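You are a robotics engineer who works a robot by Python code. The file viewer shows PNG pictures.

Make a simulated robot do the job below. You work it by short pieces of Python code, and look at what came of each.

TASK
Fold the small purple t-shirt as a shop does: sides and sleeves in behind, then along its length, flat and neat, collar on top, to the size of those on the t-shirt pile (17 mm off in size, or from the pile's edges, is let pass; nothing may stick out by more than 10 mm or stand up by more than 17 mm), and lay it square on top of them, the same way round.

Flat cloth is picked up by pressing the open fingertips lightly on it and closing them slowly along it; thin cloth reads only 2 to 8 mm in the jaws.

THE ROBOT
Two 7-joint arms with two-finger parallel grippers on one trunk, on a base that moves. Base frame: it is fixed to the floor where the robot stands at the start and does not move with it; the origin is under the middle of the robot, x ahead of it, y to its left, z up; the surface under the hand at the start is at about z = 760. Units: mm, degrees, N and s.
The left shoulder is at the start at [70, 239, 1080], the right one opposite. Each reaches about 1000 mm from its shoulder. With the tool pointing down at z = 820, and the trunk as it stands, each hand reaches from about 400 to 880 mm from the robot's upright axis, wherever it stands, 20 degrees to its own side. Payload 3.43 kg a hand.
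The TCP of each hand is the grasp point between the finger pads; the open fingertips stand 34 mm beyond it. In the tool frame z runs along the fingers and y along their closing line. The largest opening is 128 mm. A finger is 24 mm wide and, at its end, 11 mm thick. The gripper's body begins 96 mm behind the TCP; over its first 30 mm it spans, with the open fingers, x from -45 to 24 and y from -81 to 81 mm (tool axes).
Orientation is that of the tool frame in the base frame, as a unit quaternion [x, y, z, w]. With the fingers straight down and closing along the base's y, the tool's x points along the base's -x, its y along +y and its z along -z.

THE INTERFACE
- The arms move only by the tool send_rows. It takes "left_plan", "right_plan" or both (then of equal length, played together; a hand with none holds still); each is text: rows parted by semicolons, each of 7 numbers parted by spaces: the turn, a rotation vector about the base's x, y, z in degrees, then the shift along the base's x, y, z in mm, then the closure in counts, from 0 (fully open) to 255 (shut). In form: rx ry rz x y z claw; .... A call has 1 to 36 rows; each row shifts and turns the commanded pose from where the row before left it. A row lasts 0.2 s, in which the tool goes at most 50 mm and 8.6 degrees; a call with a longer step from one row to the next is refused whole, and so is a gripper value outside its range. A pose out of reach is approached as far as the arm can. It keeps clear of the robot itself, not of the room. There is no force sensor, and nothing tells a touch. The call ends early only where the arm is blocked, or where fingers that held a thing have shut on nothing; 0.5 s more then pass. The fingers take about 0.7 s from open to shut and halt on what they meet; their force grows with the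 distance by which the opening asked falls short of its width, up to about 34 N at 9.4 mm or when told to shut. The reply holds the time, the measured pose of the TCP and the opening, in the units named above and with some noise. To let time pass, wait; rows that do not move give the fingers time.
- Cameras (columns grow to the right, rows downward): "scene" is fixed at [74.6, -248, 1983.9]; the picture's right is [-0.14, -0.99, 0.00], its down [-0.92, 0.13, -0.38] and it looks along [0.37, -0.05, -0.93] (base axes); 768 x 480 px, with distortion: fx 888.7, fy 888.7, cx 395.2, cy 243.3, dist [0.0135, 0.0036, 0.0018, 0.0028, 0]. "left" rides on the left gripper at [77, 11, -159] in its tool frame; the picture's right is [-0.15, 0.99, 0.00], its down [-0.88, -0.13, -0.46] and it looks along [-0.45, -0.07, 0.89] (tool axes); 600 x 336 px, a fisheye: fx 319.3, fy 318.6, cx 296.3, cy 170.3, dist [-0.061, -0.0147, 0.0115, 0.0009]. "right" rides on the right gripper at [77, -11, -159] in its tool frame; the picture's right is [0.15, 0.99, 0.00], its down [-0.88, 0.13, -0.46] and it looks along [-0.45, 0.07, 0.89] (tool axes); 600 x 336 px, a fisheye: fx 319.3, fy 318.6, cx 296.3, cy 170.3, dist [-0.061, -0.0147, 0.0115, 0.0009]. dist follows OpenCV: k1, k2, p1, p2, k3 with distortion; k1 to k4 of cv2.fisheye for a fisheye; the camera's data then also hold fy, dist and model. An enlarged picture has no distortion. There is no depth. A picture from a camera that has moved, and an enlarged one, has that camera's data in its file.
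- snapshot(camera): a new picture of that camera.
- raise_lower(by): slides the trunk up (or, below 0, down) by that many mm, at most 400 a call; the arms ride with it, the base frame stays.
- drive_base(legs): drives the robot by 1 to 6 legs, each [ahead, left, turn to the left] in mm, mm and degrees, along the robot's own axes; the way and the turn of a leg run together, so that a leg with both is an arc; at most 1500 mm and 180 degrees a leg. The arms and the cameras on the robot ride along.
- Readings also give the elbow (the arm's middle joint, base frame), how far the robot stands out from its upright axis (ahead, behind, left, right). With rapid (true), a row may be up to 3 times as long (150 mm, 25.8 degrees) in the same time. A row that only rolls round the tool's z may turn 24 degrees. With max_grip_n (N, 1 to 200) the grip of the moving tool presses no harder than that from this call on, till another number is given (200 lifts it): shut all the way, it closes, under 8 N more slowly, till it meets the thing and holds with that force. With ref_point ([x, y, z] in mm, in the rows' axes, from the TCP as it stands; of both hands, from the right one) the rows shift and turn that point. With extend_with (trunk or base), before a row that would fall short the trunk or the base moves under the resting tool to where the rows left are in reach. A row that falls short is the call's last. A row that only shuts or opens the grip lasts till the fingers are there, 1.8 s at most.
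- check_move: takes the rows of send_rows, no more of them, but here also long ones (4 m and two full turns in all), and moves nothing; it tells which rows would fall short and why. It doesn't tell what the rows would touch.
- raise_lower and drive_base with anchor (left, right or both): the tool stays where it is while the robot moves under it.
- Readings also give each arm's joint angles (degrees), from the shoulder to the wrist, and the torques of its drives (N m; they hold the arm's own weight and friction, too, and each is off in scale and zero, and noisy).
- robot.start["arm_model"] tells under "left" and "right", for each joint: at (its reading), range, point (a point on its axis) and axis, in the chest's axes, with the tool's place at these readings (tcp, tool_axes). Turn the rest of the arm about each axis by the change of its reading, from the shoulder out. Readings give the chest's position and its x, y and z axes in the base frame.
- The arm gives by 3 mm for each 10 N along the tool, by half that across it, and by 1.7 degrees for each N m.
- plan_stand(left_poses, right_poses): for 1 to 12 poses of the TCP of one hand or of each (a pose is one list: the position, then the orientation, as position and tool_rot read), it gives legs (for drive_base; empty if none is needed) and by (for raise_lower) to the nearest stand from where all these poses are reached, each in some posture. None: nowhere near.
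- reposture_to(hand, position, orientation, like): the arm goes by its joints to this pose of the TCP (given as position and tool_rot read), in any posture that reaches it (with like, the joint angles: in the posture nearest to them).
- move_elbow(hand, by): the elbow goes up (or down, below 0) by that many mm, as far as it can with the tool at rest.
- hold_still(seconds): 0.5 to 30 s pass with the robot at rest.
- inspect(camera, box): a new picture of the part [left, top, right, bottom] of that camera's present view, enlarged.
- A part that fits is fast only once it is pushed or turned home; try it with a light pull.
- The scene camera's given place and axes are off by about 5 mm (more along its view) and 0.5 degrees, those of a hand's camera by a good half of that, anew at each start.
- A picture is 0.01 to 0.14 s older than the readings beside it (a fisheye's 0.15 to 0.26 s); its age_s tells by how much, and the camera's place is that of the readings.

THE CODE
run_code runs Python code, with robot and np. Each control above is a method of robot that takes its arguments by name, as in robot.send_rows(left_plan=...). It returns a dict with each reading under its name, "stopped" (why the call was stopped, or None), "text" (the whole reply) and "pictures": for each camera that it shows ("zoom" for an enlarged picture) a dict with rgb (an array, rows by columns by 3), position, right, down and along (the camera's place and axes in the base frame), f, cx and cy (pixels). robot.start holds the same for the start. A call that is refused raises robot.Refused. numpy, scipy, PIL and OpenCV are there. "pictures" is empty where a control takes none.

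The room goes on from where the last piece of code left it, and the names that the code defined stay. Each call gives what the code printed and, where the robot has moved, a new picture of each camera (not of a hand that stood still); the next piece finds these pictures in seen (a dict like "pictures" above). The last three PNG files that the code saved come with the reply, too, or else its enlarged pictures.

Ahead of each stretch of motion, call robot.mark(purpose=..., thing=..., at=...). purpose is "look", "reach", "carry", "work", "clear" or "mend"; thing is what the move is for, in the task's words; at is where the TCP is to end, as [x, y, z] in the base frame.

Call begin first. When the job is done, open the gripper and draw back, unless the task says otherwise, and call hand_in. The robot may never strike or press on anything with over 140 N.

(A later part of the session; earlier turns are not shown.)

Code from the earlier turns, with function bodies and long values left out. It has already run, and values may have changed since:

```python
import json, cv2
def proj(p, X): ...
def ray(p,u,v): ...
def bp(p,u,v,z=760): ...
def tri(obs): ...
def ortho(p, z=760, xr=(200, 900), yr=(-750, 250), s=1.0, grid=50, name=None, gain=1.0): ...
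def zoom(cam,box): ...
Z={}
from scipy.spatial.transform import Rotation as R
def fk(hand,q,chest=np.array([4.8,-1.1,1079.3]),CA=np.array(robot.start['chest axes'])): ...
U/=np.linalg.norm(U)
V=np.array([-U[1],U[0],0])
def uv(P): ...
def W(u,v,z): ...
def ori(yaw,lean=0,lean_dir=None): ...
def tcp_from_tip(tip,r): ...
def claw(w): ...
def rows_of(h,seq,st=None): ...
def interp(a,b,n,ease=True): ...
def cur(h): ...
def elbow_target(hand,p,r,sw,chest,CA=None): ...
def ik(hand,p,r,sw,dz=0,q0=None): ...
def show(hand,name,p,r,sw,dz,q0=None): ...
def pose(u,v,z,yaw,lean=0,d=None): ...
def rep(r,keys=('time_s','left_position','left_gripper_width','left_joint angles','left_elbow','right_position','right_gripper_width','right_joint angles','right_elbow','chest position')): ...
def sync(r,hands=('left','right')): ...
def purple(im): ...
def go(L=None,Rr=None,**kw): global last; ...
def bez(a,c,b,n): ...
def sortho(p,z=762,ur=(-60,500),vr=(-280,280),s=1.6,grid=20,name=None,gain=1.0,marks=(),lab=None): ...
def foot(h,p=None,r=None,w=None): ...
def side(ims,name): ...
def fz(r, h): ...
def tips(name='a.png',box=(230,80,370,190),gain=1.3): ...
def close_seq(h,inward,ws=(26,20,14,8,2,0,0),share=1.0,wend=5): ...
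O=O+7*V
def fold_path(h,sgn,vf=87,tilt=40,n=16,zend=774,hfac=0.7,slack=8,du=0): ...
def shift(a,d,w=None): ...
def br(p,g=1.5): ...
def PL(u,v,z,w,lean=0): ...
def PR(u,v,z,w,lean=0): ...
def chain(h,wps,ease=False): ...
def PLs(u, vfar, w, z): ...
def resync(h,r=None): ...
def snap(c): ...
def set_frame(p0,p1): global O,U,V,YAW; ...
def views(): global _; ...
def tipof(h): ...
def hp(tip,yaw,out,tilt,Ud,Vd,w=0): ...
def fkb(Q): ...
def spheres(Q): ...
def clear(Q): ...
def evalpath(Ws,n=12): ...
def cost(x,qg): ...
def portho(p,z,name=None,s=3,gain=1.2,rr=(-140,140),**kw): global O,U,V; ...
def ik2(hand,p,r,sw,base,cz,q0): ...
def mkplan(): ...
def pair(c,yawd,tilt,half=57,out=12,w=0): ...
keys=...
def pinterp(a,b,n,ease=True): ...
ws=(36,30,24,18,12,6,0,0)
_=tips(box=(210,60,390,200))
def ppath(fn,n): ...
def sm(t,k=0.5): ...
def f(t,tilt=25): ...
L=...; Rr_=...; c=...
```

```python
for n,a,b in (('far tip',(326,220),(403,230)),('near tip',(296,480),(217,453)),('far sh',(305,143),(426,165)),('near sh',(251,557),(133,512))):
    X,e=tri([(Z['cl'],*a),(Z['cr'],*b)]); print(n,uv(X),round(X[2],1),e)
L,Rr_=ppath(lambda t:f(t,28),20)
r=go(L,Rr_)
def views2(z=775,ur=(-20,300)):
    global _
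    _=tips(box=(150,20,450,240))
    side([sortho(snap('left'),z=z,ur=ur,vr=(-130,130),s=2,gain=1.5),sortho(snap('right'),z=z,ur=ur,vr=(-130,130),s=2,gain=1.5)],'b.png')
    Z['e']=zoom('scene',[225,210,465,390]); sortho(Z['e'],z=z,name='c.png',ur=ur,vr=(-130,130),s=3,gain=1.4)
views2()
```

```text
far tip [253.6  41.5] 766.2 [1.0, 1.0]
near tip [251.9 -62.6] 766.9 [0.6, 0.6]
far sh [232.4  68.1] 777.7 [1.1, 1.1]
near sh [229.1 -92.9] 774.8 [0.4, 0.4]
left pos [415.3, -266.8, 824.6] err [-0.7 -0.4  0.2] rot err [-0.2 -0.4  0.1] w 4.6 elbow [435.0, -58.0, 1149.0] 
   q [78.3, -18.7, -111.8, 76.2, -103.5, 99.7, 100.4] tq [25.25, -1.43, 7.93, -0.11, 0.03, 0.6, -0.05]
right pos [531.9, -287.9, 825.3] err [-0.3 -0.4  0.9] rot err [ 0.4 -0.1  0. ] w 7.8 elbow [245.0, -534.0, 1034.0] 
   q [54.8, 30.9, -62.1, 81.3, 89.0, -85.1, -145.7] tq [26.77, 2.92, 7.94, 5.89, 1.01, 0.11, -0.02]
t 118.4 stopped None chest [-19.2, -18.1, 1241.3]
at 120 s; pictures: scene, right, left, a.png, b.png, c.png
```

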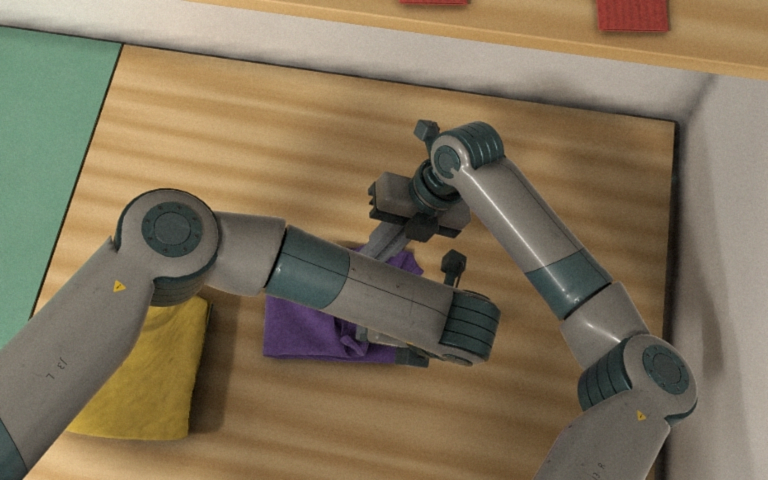

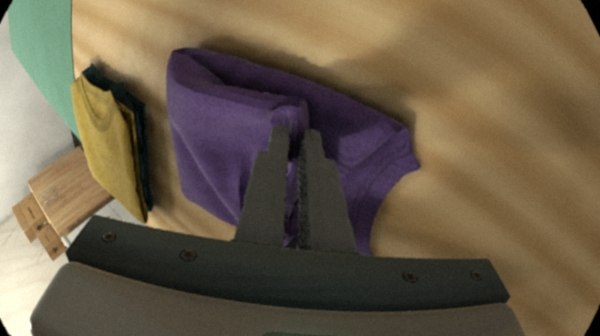

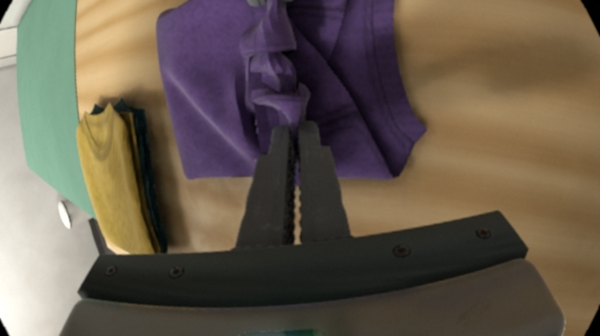

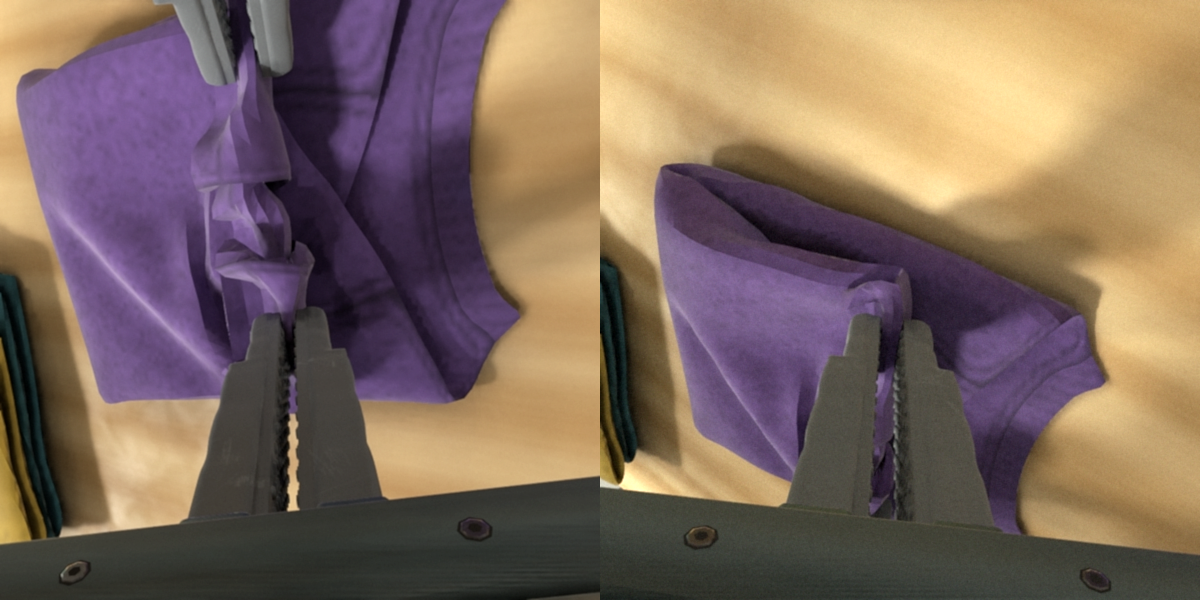

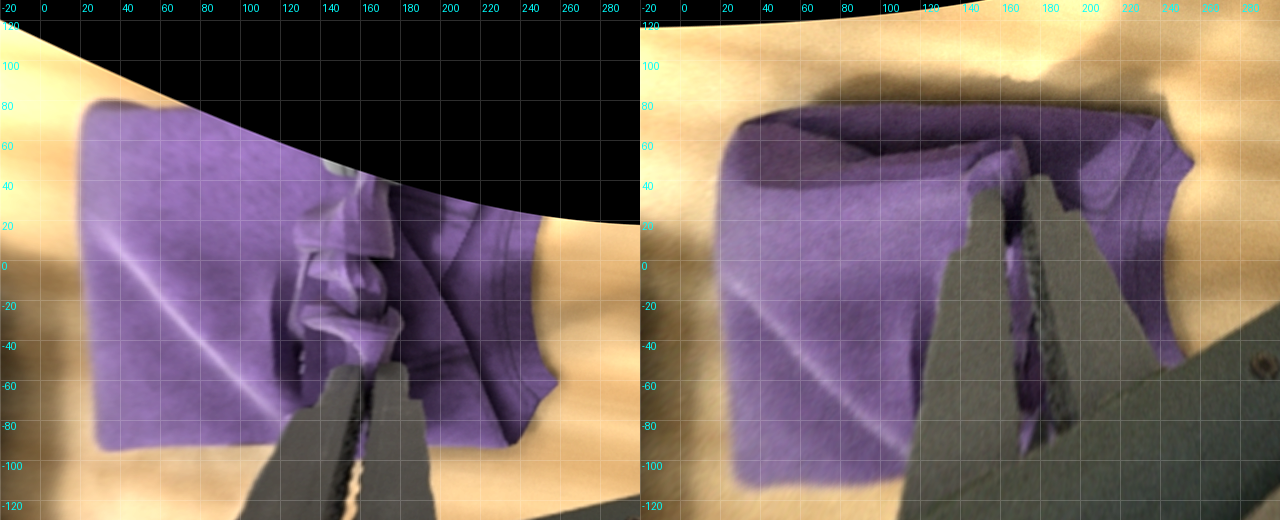

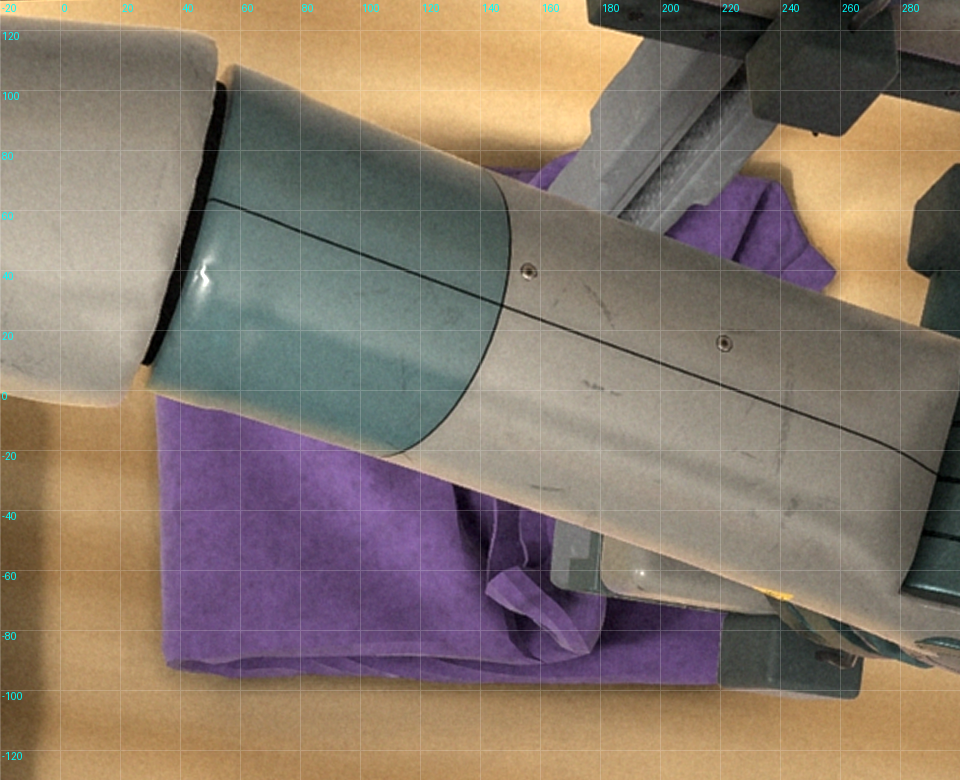

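```python
def pchain(wps):
    L=[];Rr=[]; a=(cur('left'),cur('right'))
    for b,n in wps:
        x,y=pinterp(a,b,n,False); L+=x; Rr+=y; a=b
    return L,Rr
def PP(u,v,z,tilt,w,half=52,yaw=-1,out=12): return pair(W(u,v,z),yaw,tilt,half,out,w)
L,Rr_=pchain([(PP(177,-10,796,28,18),1),(PP(180,-10,803,26,36),2),(PP(174,-10,812,8,68),3),(PP(160,-10,815,-8,76),3)])
robot.mark(purpose='clear',thing='small purple t-shirt: hem',at=[float(x) for x in Rr_[-1][0]])
c=robot.check_move(left_plan=rows_of('left',L),right_plan=rows_of('right',Rr_)); print(c['text'])
if 'every row' in c['text']:
    r=go(L,Rr_); views2(785)
```

```text
every row is in reach
left pos [422.6, -229.7, 848.8] err [ 0.3 -0.   0.9] rot err [-0.2 -0.1  0.1] w 76.6 elbow [514.0, 114.0, 1145.0] 
   q [78.0, 6.9, -103.5, 109.7, -121.3, 77.4, 113.7] tq [25.16, -0.56, 9.71, 1.82, -0.2, -0.12, -0.17]
right pos [538.9, -251.1, 848.6] err [ 0.3 -0.3  0.7] rot err [ 0.3 -0.   0. ] w 76.6 elbow [338.0, -455.0, 1093.0] 
   q [68.4, 17.2, -80.1, 81.1, 75.2, -102.6, -120.7] tq [28.26, 0.66, 8.5, 4.16, 0.6, -0.16, -0.06]
t 123.7 stopped None chest [-18.5, -16.6, 1241.6]
at 124 s; pictures: scene, right, left, a.png, b.png, c.png
```

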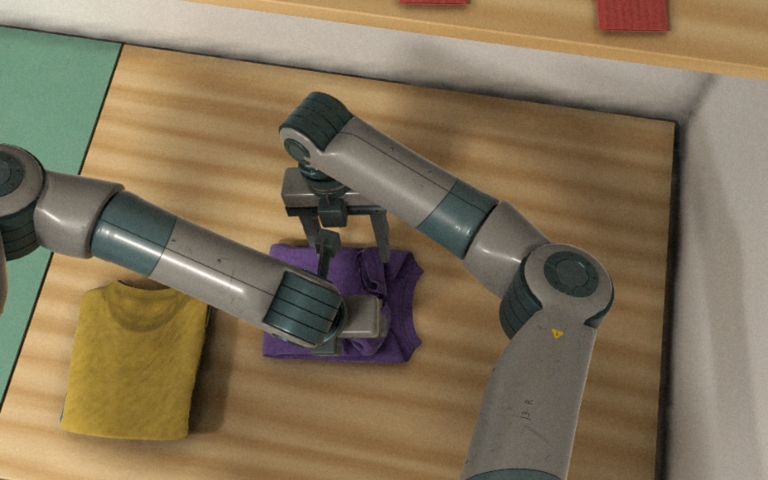

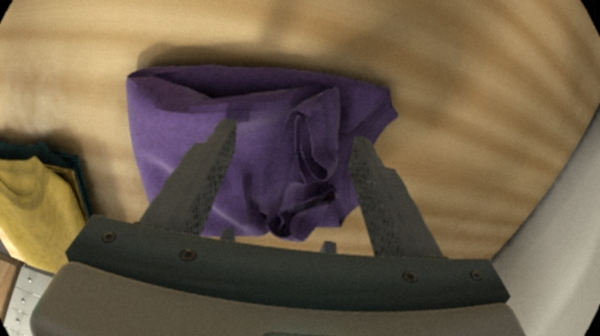

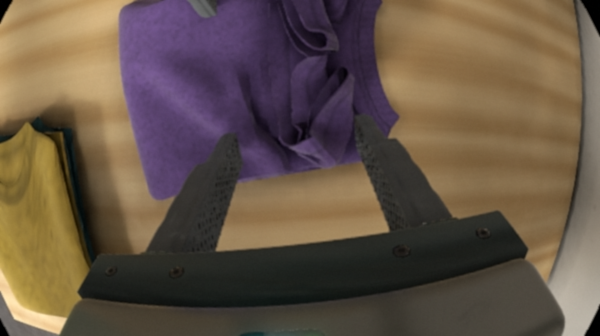

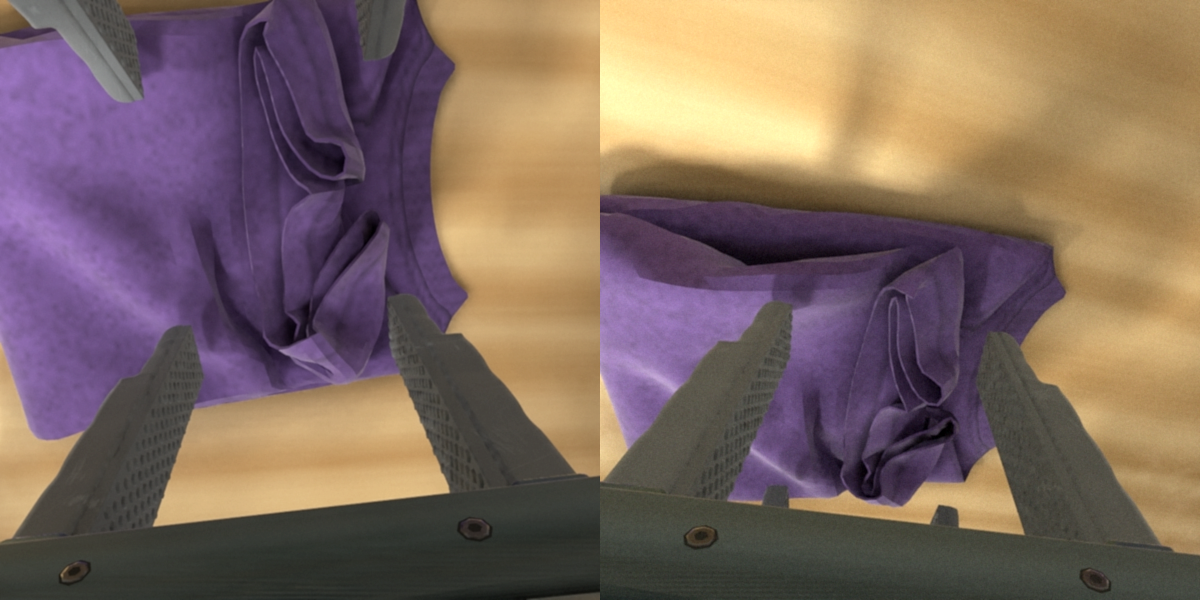

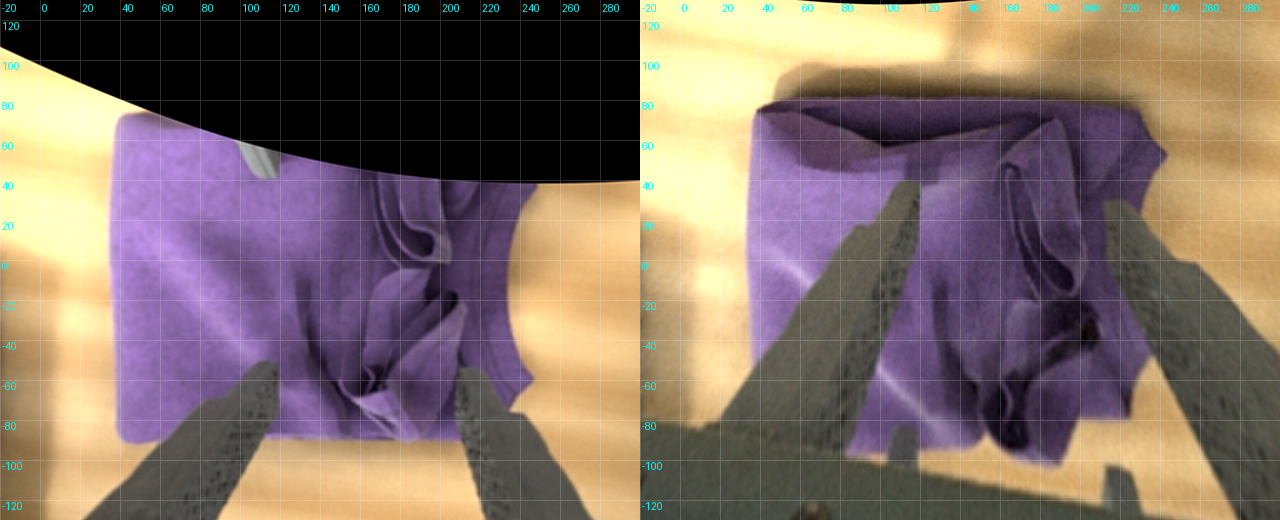

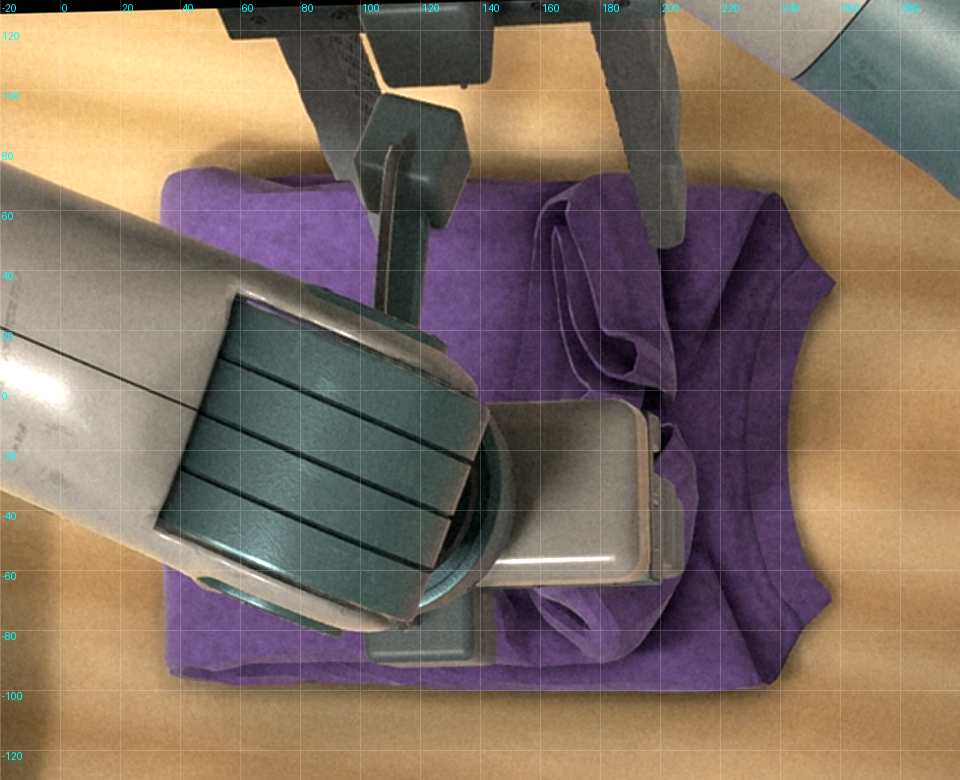

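```python
import matplotlib; 
def warp(p,z,ur,vr,s,Of=None):
    H=int((vr[1]-vr[0])*s); Wd=int((ur[1]-ur[0])*s)
    Vv,Uu=np.meshgrid(vr[1]-np.arange(H)/s,ur[0]+np.arange(Wd)/s,indexing='ij')
    o,a,b=Of if Of else (O,U,V)
    q=proj(p,o+Uu.reshape(-1,1)*a+Vv.reshape(-1,1)*b+np.array([0,0,z])).reshape(H,Wd,2).astype(np.float32)
    g=p['rgb'].astype(np.float32); g=cv2.GaussianBlur(np.log(g.sum(-1)+10),(0,0),0.9)
    return cv2.remap(g,q[...,0],q[...,1],cv2.INTER_LINEAR,borderValue=0)
def sweep(pa,pb,ur,vr,zs=np.arange(758,826,1.0),s=1.5,win=5,Of=None):
    sc=[]
    for z in zs:
        A,B=warp(pa,z,ur,vr,s,Of),warp(pb,z,ur,vr,s,Of)
        G=lambda x,k: cv2.GaussianBlur(x,(0,0),k*s)
        A=np.tanh((A-G(A,3))/0.03); B=np.tanh((B-G(B,3))/0.03)
        sc.append(G(A*B,win)/np.sqrt(G(A*A,win)*G(B*B,win)+1e-6))
    sc=np.array(sc); return zs[sc.argmax(0)],sc.max(0)
def table(Hm,Cf,ur,vr,s=1.5,step=15,thr=0.4):
    us=np.arange(ur[0]+5,ur[1]-2,step); print('   v\\u',' '.join(f'{u:4.0f}' for u in us))
    for v in np.arange(vr[1]-5,vr[0]+2,-step):
        i=int((vr[1]-v)*s); print(f'{v:6.0f}',' '.join((f'{Hm[i,int((u-ur[0])*s)]:4.0f}' if Cf[i,int((u-ur[0])*s)]>thr else '   .') for u in us))
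pl=zoom('left',[110,0,410,200]); pr=zoom('right',[120,55,410,245]); ps=Z['e']
ur,vr=(30,265),(-100,80)
for a,b in ((pl,pr),(pl,ps),(pr,ps)):
    Hm,Cf=sweep(a,b,ur,vr); table(Hm,Cf,ur,vr)
side([br(zoom('left',[230,0,370,175])),br(zoom('right',[230,75,370,245]))],'a.png')
```

```text
Traceback (most recent call last):
  File "code66", line 2, in <module>
    import matplotlib;
    ^^^^^^^^^^^^^^^^^
ModuleNotFoundError: No module named 'matplotlib'
at 124 s; pictures: none, as the robot has not moved
```

```python
def warp(p,z,ur,vr,s,Of=None):
    H=int((vr[1]-vr[0])*s); Wd=int((ur[1]-ur[0])*s)
    Vv,Uu=np.meshgrid(vr[1]-np.arange(H)/s,ur[0]+np.arange(Wd)/s,indexing='ij')
    o,a,b=Of if Of else (O,U,V)
    q=proj(p,o+Uu.reshape(-1,1)*a+Vv.reshape(-1,1)*b+np.array([0,0,z])).reshape(H,Wd,2).astype(np.float32)
    g=p['rgb'].astype(np.float32); g=cv2.GaussianBlur(np.log(g.sum(-1)+10),(0,0),0.9)
    return cv2.remap(g,q[...,0],q[...,1],cv2.INTER_LINEAR,borderValue=0)
def sweep(pa,pb,ur,vr,zs=np.arange(758,826,1.0),s=1.5,win=5,Of=None):
    sc=[]
    for z in zs:
        A,B=warp(pa,z,ur,vr,s,Of),warp(pb,z,ur,vr,s,Of)
        G=lambda x,k: cv2.GaussianBlur(x,(0,0),k*s)
        A=np.tanh((A-G(A,3))/0.03); B=np.tanh((B-G(B,3))/0.03)
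        sc.append(G(A*B,win)/np.sqrt(G(A*A,win)*G(B*B,win)+1e-6))
    sc=np.array(sc); return zs[sc.argmax(0)],sc.max(0)
def table(Hm,Cf,ur,vr,s=1.5,step=15,thr=0.4):
    us=np.arange(ur[0]+5,ur[1]-2,step); print('   v\\u',' '.join(f'{u:4.0f}' for u in us))
    for v in np.arange(vr[1]-5,vr[0]+2,-step):
        i=int((vr[1]-v)*s); print(f'{v:6.0f}',' '.join((f'{Hm[i,int((u-ur[0])*s)]:4.0f}' if Cf[i,int((u-ur[0])*s)]>thr else '   .') for u in us))
pl=zoom('left',[110,0,410,200]); pr=zoom('right',[120,55,410,245]); ps=Z['e']
ur,vr=(30,265),(-100,80)
for a,b in ((pl,pr),(pl,ps),(pr,ps)):
    Hm,Cf=sweep(a,b,ur,vr); table(Hm,Cf,ur,vr)
Z['hl']=zoom('left',[230,0,370,175]); Z['hr']=zoom('right',[230,75,370,245])
side([br(Z['hl']),br(Z['hr'])],'a.png')
```

```text
v\u   35   50   65   80   95  110  125  140  155  170  185  200  215  230  245  260
    75  797  778  782  766    .    .  792  792  770  767  770  769    .  814  782  782
    60  801    .    .  807    .    .    .  768    .    .    .  816    .  812  773  764
    45  807  825    .  805    .    .  798    .    .    .  815    .  772  773  793  769
    30  778    .    .    .    .    .    .    .    .    .    .    .  771    .  760  760
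    15  779  814    .    .    .    .    .  784  773  801  800    .    .    .  758  758
     0  798  793    .    .    .    .    .  786  775  778    .    .    .    .    .    .
   -15  825    .  792    .    .  794  795  779  777  773    .    .    .    .    .  775
   -30  823    .    .    .    .    .  798  804  781  785  793  797  771    .    .    .
   -45  773    .    .    .    .    .  798  791  783  779  793    .    .  778    .    .
   -60    .    .    .    .  812  819  799  800    .  811  791  782    .    .    .    .
   -75  763    .    .    .  759    .  795    .    .    .    .    .    .    .  821  821
   -90    .    .    .    .    .    .    .    .    .    .    .    .    .    .  803  802
   v\u   35   50   65   80   95  110  125  140  155  170  185  200  215  230  245  260
    75  773  779  758  758    .    .    .  773  797  798  789    .    .    .  766  804
    60    .  790  793  792  788    .  787  795  805  804  794    .    .  780  765  761
    45  802    .  796  798  800    .  824  805  798  796  792  784  777  771  767  763
    30    .    .    .    .    .    .    .  788  791  794  791  783  773  767  765  760
    15  804    .    .    .    .    .    .  786  788  793  794  785  770  765  763  762
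     0  799    .  770    .    .    .    .  791  789  789  803  792    .  764  762  761
   -15    .    .    .  789  819    .    .    .    .    .    .    .    .  763  762  762
   -30  785    .    .  758    .    .    .    .    .    .    .    .    .  764  762  759
   -45    .    .    .    .  772    .    .    .    .  806    .    .  778  765  764  759
   -60    .    .    .    .    .    .    .    .    .    .    .  783    .  765  765  760
   -75  781  788    .    .    .    .    .    .  783    .  796  786    .    .  761  760
   -90  775    .    .    .    .    .    .    .    .    .  789    .    .    .    .  796
   v\u   35   50   65   80   95  110  125  140  155  170  185  200  215  230  245  260
    75  780  779  784  768    .    .    .  767  792  768    .    .  775  775  785    .
    60    .  762  762  809  792    .    .    .    .    .    .    .    .  825  803  759
    45  758    .  774  806  806  801  801    .    .    .    .  774  774  773    .  782
    30    .    .  760  758    .    .  788    .    .    .    .  775    .    .  761  760
    15  814    .    .    .    .    .    .  784    .    .  801    .    .    .  759  759
     0  798    .  792    .    .    .    .  766  824    .    .  803    .    .    .    .
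   -15  795  825    .    .    .    .    .    .    .    .    .    .  825    .    .    .
   -30  783  758    .    .    .    .    .    .  817    .    .    .  760    .    .    .
   -45  807    .    .    .    .    .  769    .    .  791    .    .  806    .    .    .
   -60    .  801    .    .    .    .    .    .    .    .    .    .  781    .  810    .
   -75    .    .    .    .    .    .    .  761  814    .  818  758  795    .    .    .
   -90    .    .    .    .  792    .    .    .    .    .  797    .    .  801  762    .
at 124 s; pictures: a.png
```

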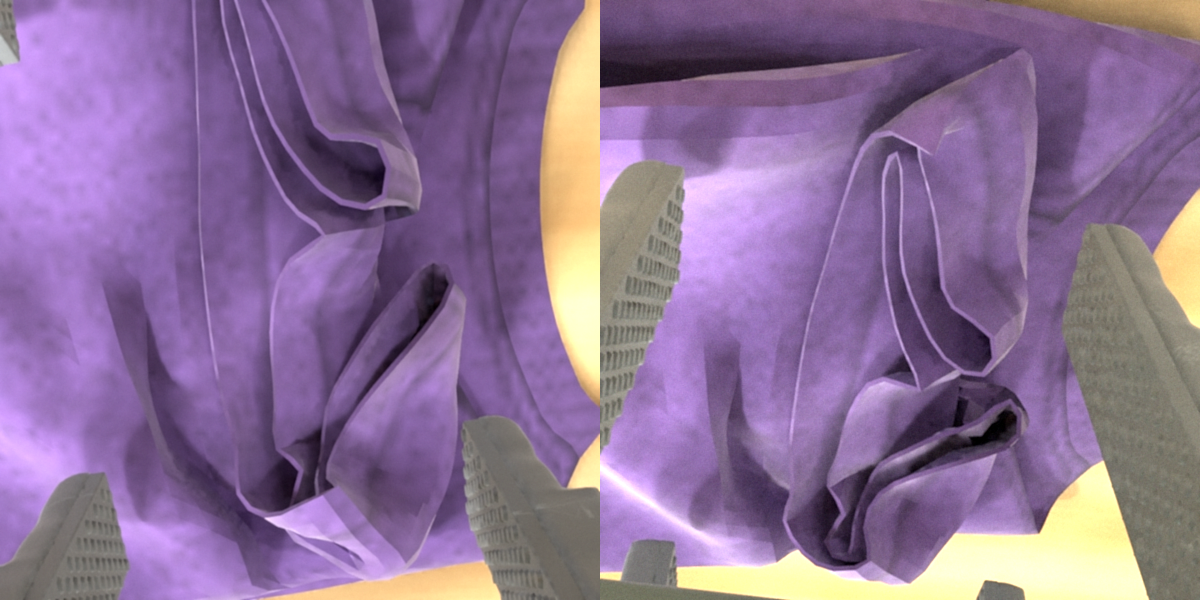

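```python
resync('left'); resync('right')
L,Rr_=pchain([(PP(176,-10,800,-8,76,55),2),(PP(236,-10,793,-8,76,55),7),(PP(262,-10,791,-8,76,55),3)])
robot.mark(purpose='work',thing='small purple t-shirt: stroke the hem flat',at=[float(x) for x in Rr_[-1][0]])
c=robot.check_move(left_plan=rows_of('left',L),right_plan=rows_of('right',Rr_)); print(c['text'])
if 'every row' in c['text']:
    r=go(L,Rr_); views2(780)
```

```text
every row is in reach
left pos [402.2, -331.4, 823.6] err [-0.7 -1.6 -0.3] rot err [ 0.3 -0.1  0. ] w 76.6 elbow [475.0, 19.0, 1123.0] 
   q [74.6, -6.7, -102.9, 92.3, -120.4, 76.3, 110.3] tq [25.4, -1.88, 10.15, 2.34, -0.25, -0.23, 0.0]
right pos [524.4, -353.2, 823.1] err [-0.7 -1.2 -0.8] rot err [-0.2  0.1  0. ] w 76.6 elbow [296.0, -516.0, 1090.0] 
   q [66.7, 27.0, -80.2, 82.0, 73.5, -99.9, -129.3] tq [28.52, 1.3, 8.36, 3.62, 0.54, -0.31, -0.02]
t 126.8 stopped None chest [-18.9, -17.4, 1241.5]
at 127 s; pictures: scene, right, left, a.png, b.png, c.png
```

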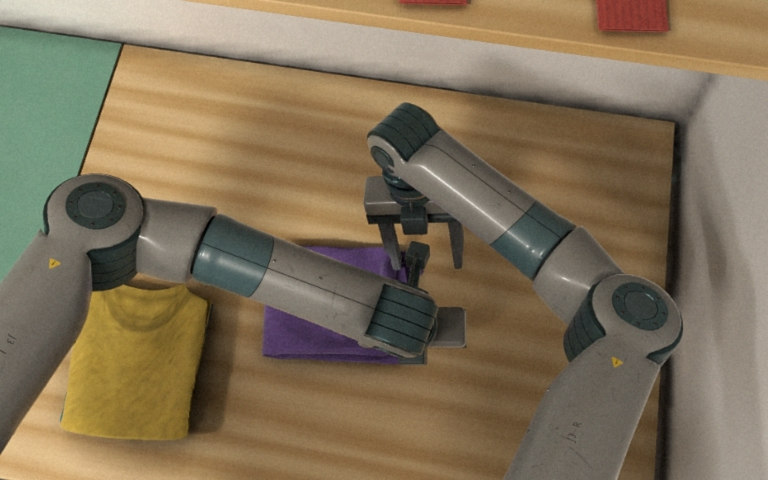

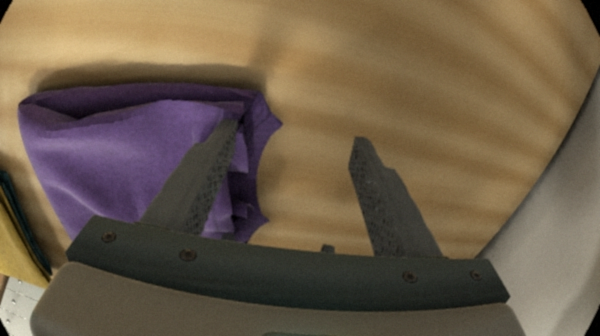

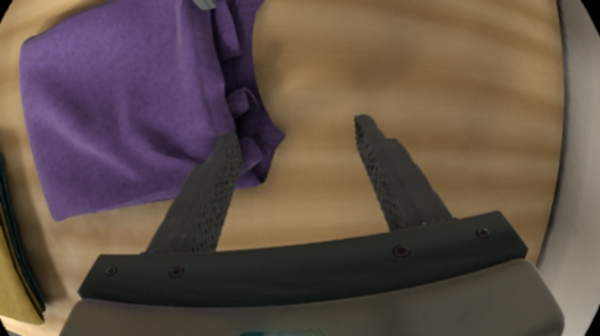

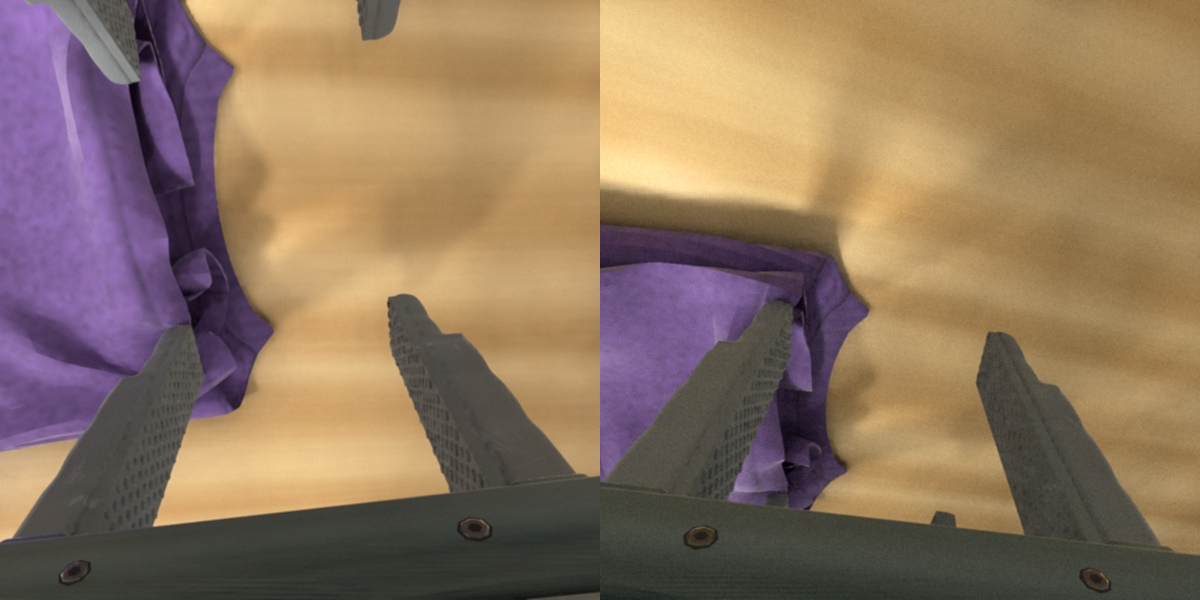

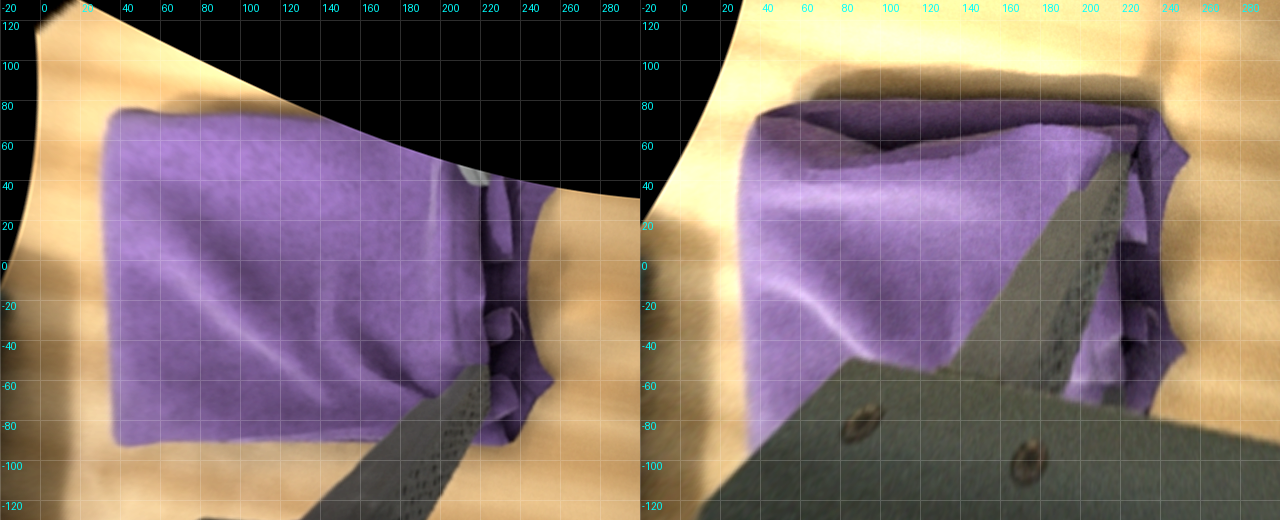

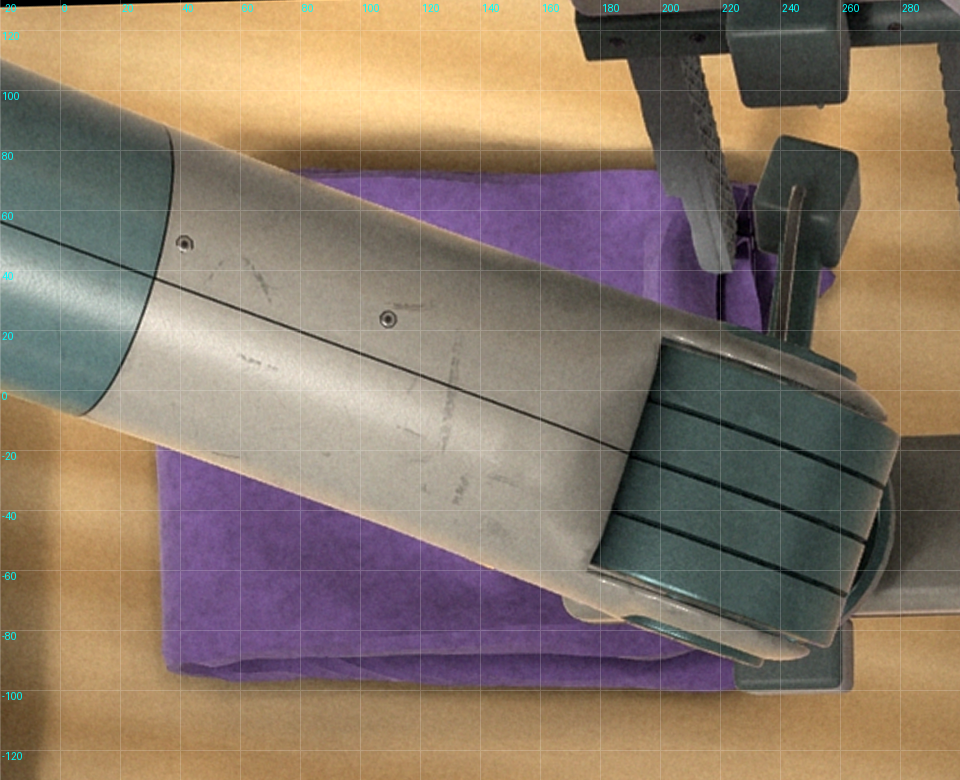

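```python
L,Rr_=pchain([(PP(272,-10,794,-8,76,55),1),(PP(268,-10,818,-6,74,58),2),(PP(200,-11,812,5.5,64,68,out=7),4)])
robot.mark(purpose='reach',thing='folded purple t-shirt: both shoulder corners',at=[float(x) for x in Rr_[-1][0]])
c=robot.check_move(left_plan=rows_of('left',L),right_plan=rows_of('right',Rr_)); print(c['text'])
if 'every row' in c['text']:
    r=go(L,Rr_)
    _=tips(box=(190,30,410,230))
    side([sortho(snap('left'),z=770,ur=(100,290),vr=(-120,100),s=3.2,gain=1.5,marks=foot('left'),grid=10),sortho(snap('right'),z=770,ur=(100,290),vr=(-120,100),s=3.2,gain=1.5,marks=foot('right'),grid=10)],'b.png')
    Z['e']=zoom('scene',[225,210,465,390]); sortho(Z['e'],z=772,name='c.png',ur=(-20,300),vr=(-130,130),s=3,gain=1.4)
```

```text
every row is in reach
left pos [400.0, -275.7, 844.7] err [-0.6 -1.3 -0.9] rot err [ 0.1 -0.2 -0.1] w 63.6 elbow [482.0, 18.0, 1150.0] 
   q [78.4, -6.6, -103.0, 93.1, -107.9, 86.7, 106.8] tq [26.86, -1.82, 9.56, 1.41, 0.13, 0.23, 0.02]
right pos [542.1, -301.6, 845.6] err [-0.5 -1.4  0. ] rot err [0.  0.2 0.1] w 63.8 elbow [287.0, -522.0, 1082.0] 
   q [64.6, 28.1, -73.8, 86.8, 76.3, -92.4, -129.2] tq [27.03, 2.4, 9.14, 4.59, 0.62, 0.18, -0.07]
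t 128.6 stopped None chest [-18.9, -17.4, 1241.7]
at 129 s; pictures: scene, right, left, a.png, b.png, c.png
```

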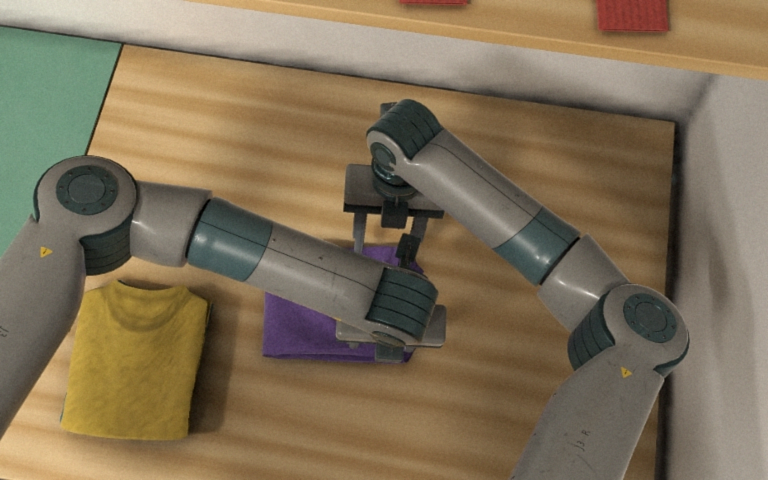

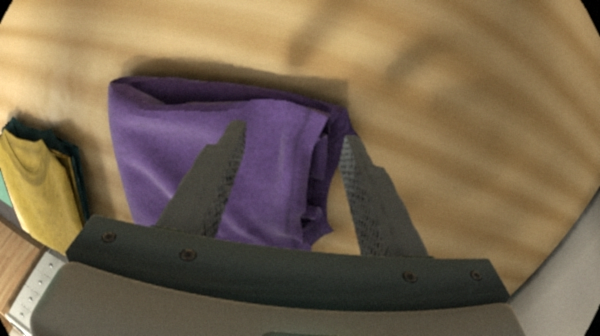

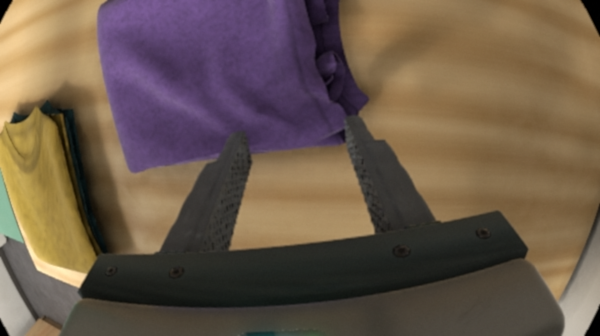

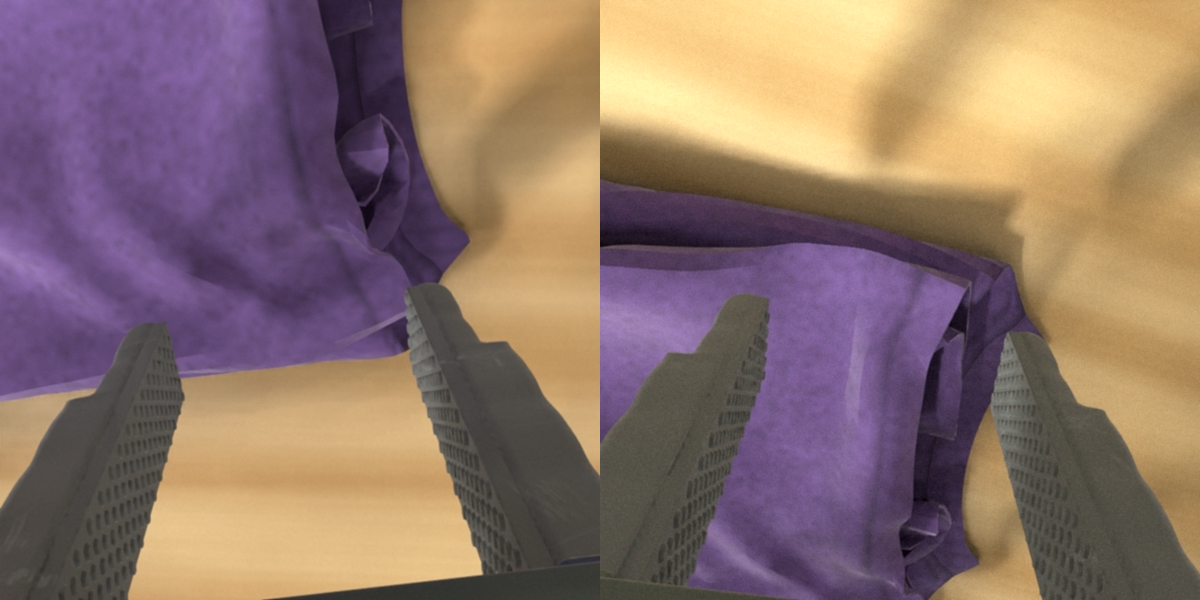

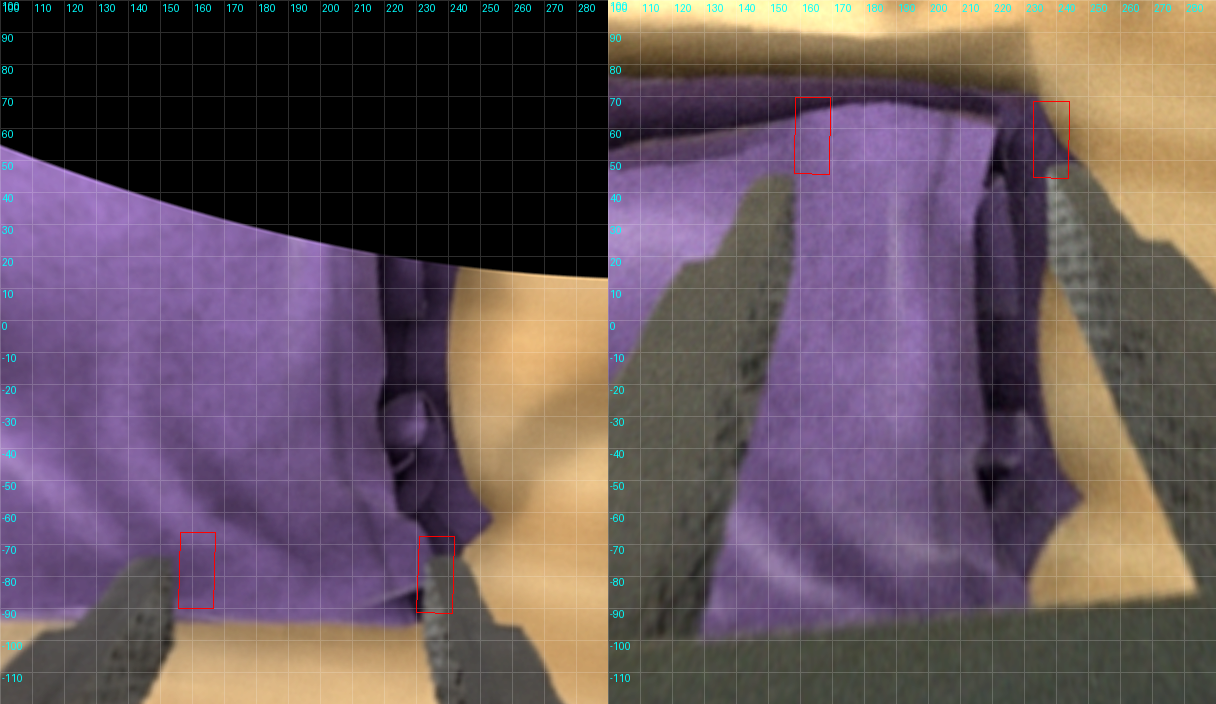

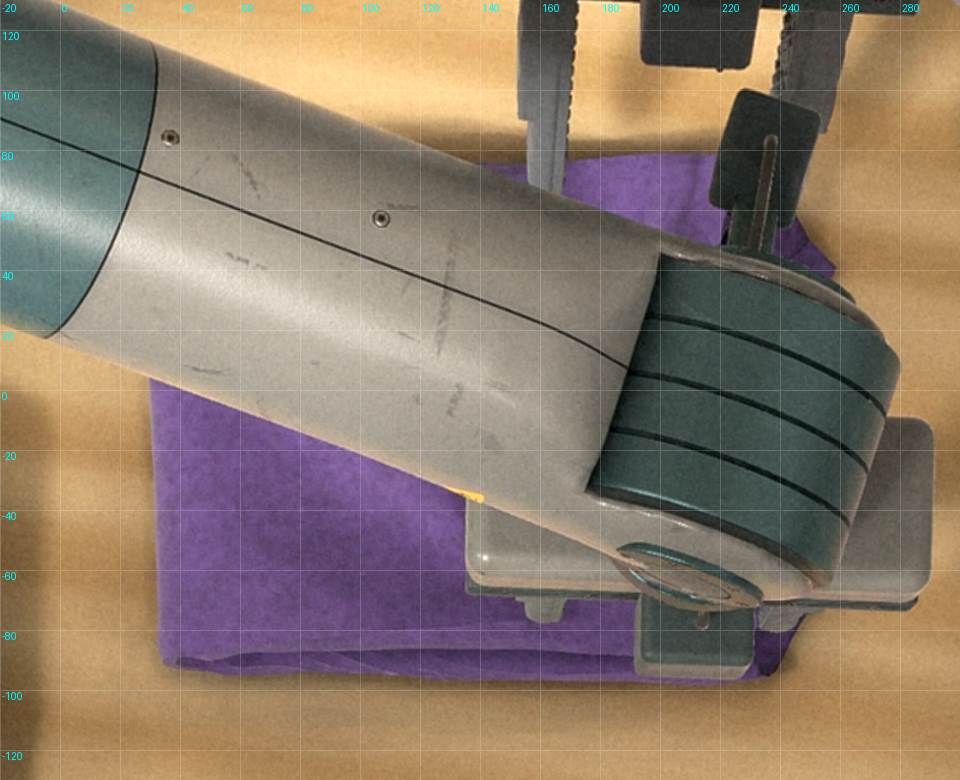

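```python
resync('left'); resync('right')
def PG(z,w,tilt,u=201): return PP(u,-11,z,tilt,w,63,out=8.5)
L,Rr_=pchain([(PG(780,64,6.5),3),(PG(763.5,64,6.5),4)])
c=robot.check_move(left_plan=rows_of('left',L),right_plan=rows_of('right',Rr_)); print(c['text'])
if 'every row' in c['text']:
    r=go(L,Rr_); print(np.round(fz(r,'left'),1),np.round(fz(r,'right'),1))
    for h in ('left','right'): print(h,np.round(np.array(r[h+'_position'])+34*R.from_quat(r[h+'_tool_rot']).apply([0,0,1]),1))
    _=tips(box=(200,50,400,210),gain=1.6)
```

```text
every row is in reach
left pos [404.1, -276.7, 800.7] err [-0.3 -0.   3.8] rot err [-0.1  0.2  0.2] w 63.4 elbow [472.0, 12.0, 1125.0] 
   q [75.0, -7.8, -106.4, 88.8, -111.7, 84.3, 105.7] tq [21.84, -1.74, 7.05, 1.12, 0.36, -0.38, -0.14]
right pos [538.2, -301.3, 800.7] err [-0.1 -0.3  3.8] rot err [-0.3 -0.4 -0.1] w 63.8 elbow [282.0, -516.0, 1063.0] 
   q [61.8, 27.4, -75.6, 83.0, 75.3, -88.1, -132.2] tq [22.73, 1.65, 5.5, 3.66, 0.61, 0.27, -0.05]
t 130.4 stopped None chest [-20.3, -16.6, 1242.6]
[ 4.5  3.3 40.9] [ 0.7 -5.6 34.3]
left [ 409.6 -273.9  767.3]
right [ 534.2 -296.8  767.2]
at 130 s; pictures: scene, right, left, a.png
```

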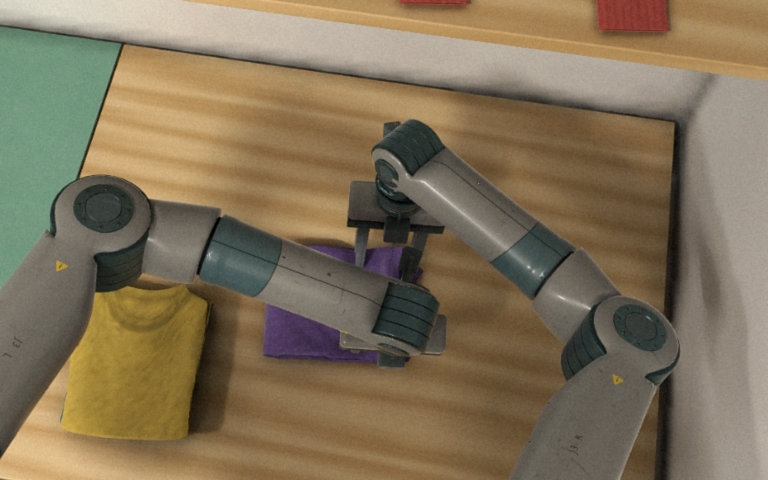

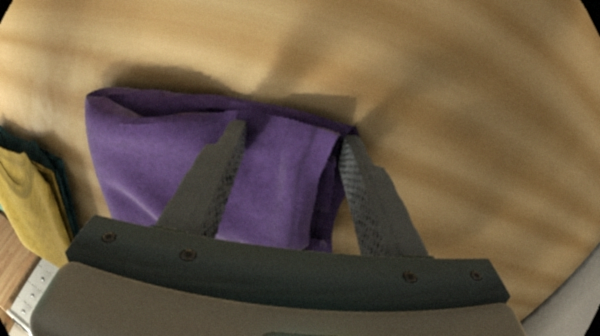

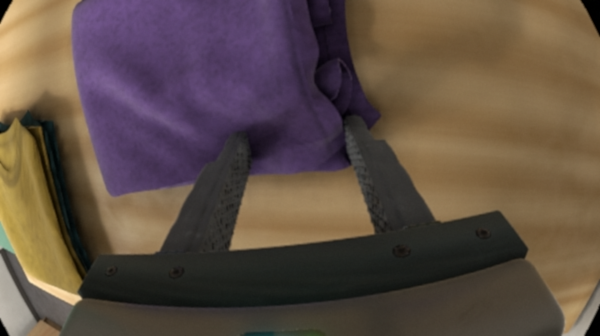

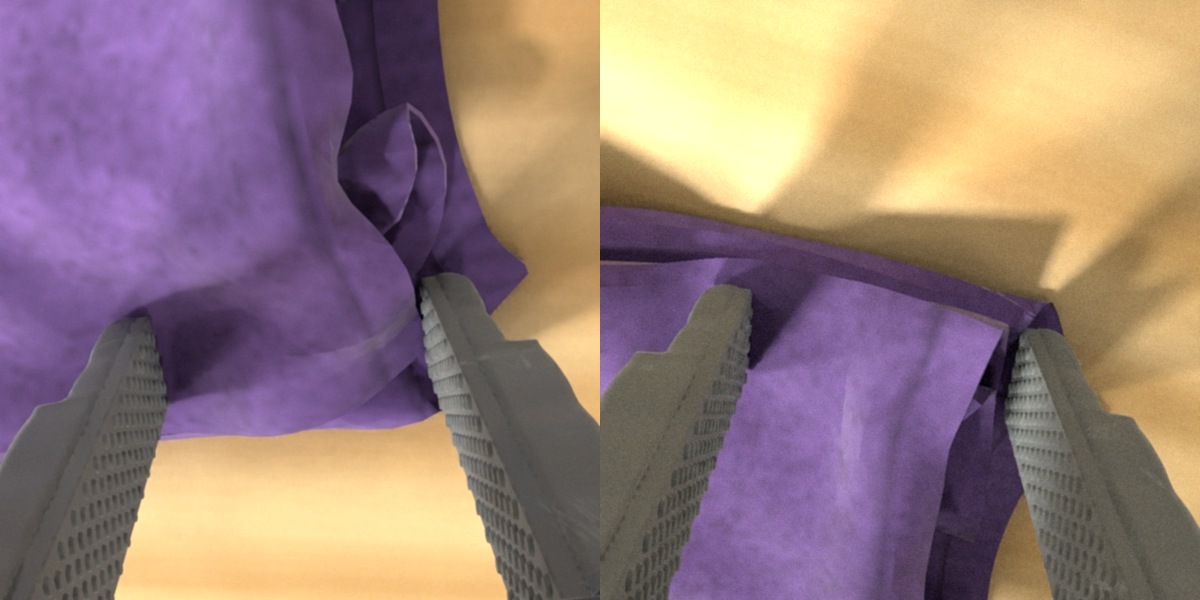

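```python
L=[];Rr_=[]
for w in (58,52,46,40,34,28,22,16,10,4,0,0):
    th=min(13,np.degrees(np.arcsin(7.6/(max(w,18)+4))))
    a,b=PG(763.8,w,th); L.append(a); Rr_.append(b)
robot.mark(purpose='carry',thing='folded purple t-shirt',at=[float(x) for x in keys[9][1][1][0]])
c=robot.check_move(left_plan=rows_of('left',L),right_plan=rows_of('right',Rr_)); print(c['text'])
if 'every row' in c['text']:
    r=go(L,Rr_)
    _=tips(box=(200,50,400,210),gain=1.6)
    Z['e']=zoom('scene',[225,210,465,390]); sortho(Z['e'],z=775,name='c.png',ur=(-20,300),vr=(-130,130),s=3,gain=1.4)
```

```text
every row is in reach
left pos [403.7, -280.5, 800.2] err [-0.  -0.1  3.6] rot err [ 0.6 -0.1  0.1] w 11.8 elbow [456.0, -19.0, 1128.0] 
   q [75.2, -12.5, -107.8, 82.5, -108.3, 89.3, 103.1] tq [21.78, -2.76, 7.71, 1.09, 0.19, -0.61, 0.09]
right pos [537.7, -304.4, 799.0] err [0.1 0.3 2.4] rot err [ 0.3 -0.3  0.1] w 8.5 elbow [265.0, -529.0, 1055.0] 
   q [59.6, 29.7, -72.4, 82.6, 79.1, -84.5, -137.1] tq [24.46, 3.72, 7.34, 3.64, 0.16, 0.09, -0.06]
t 134.0 stopped None chest [-20.2, -17.1, 1242.3]
at 134 s; pictures: scene, right, left, a.png, c.png
```

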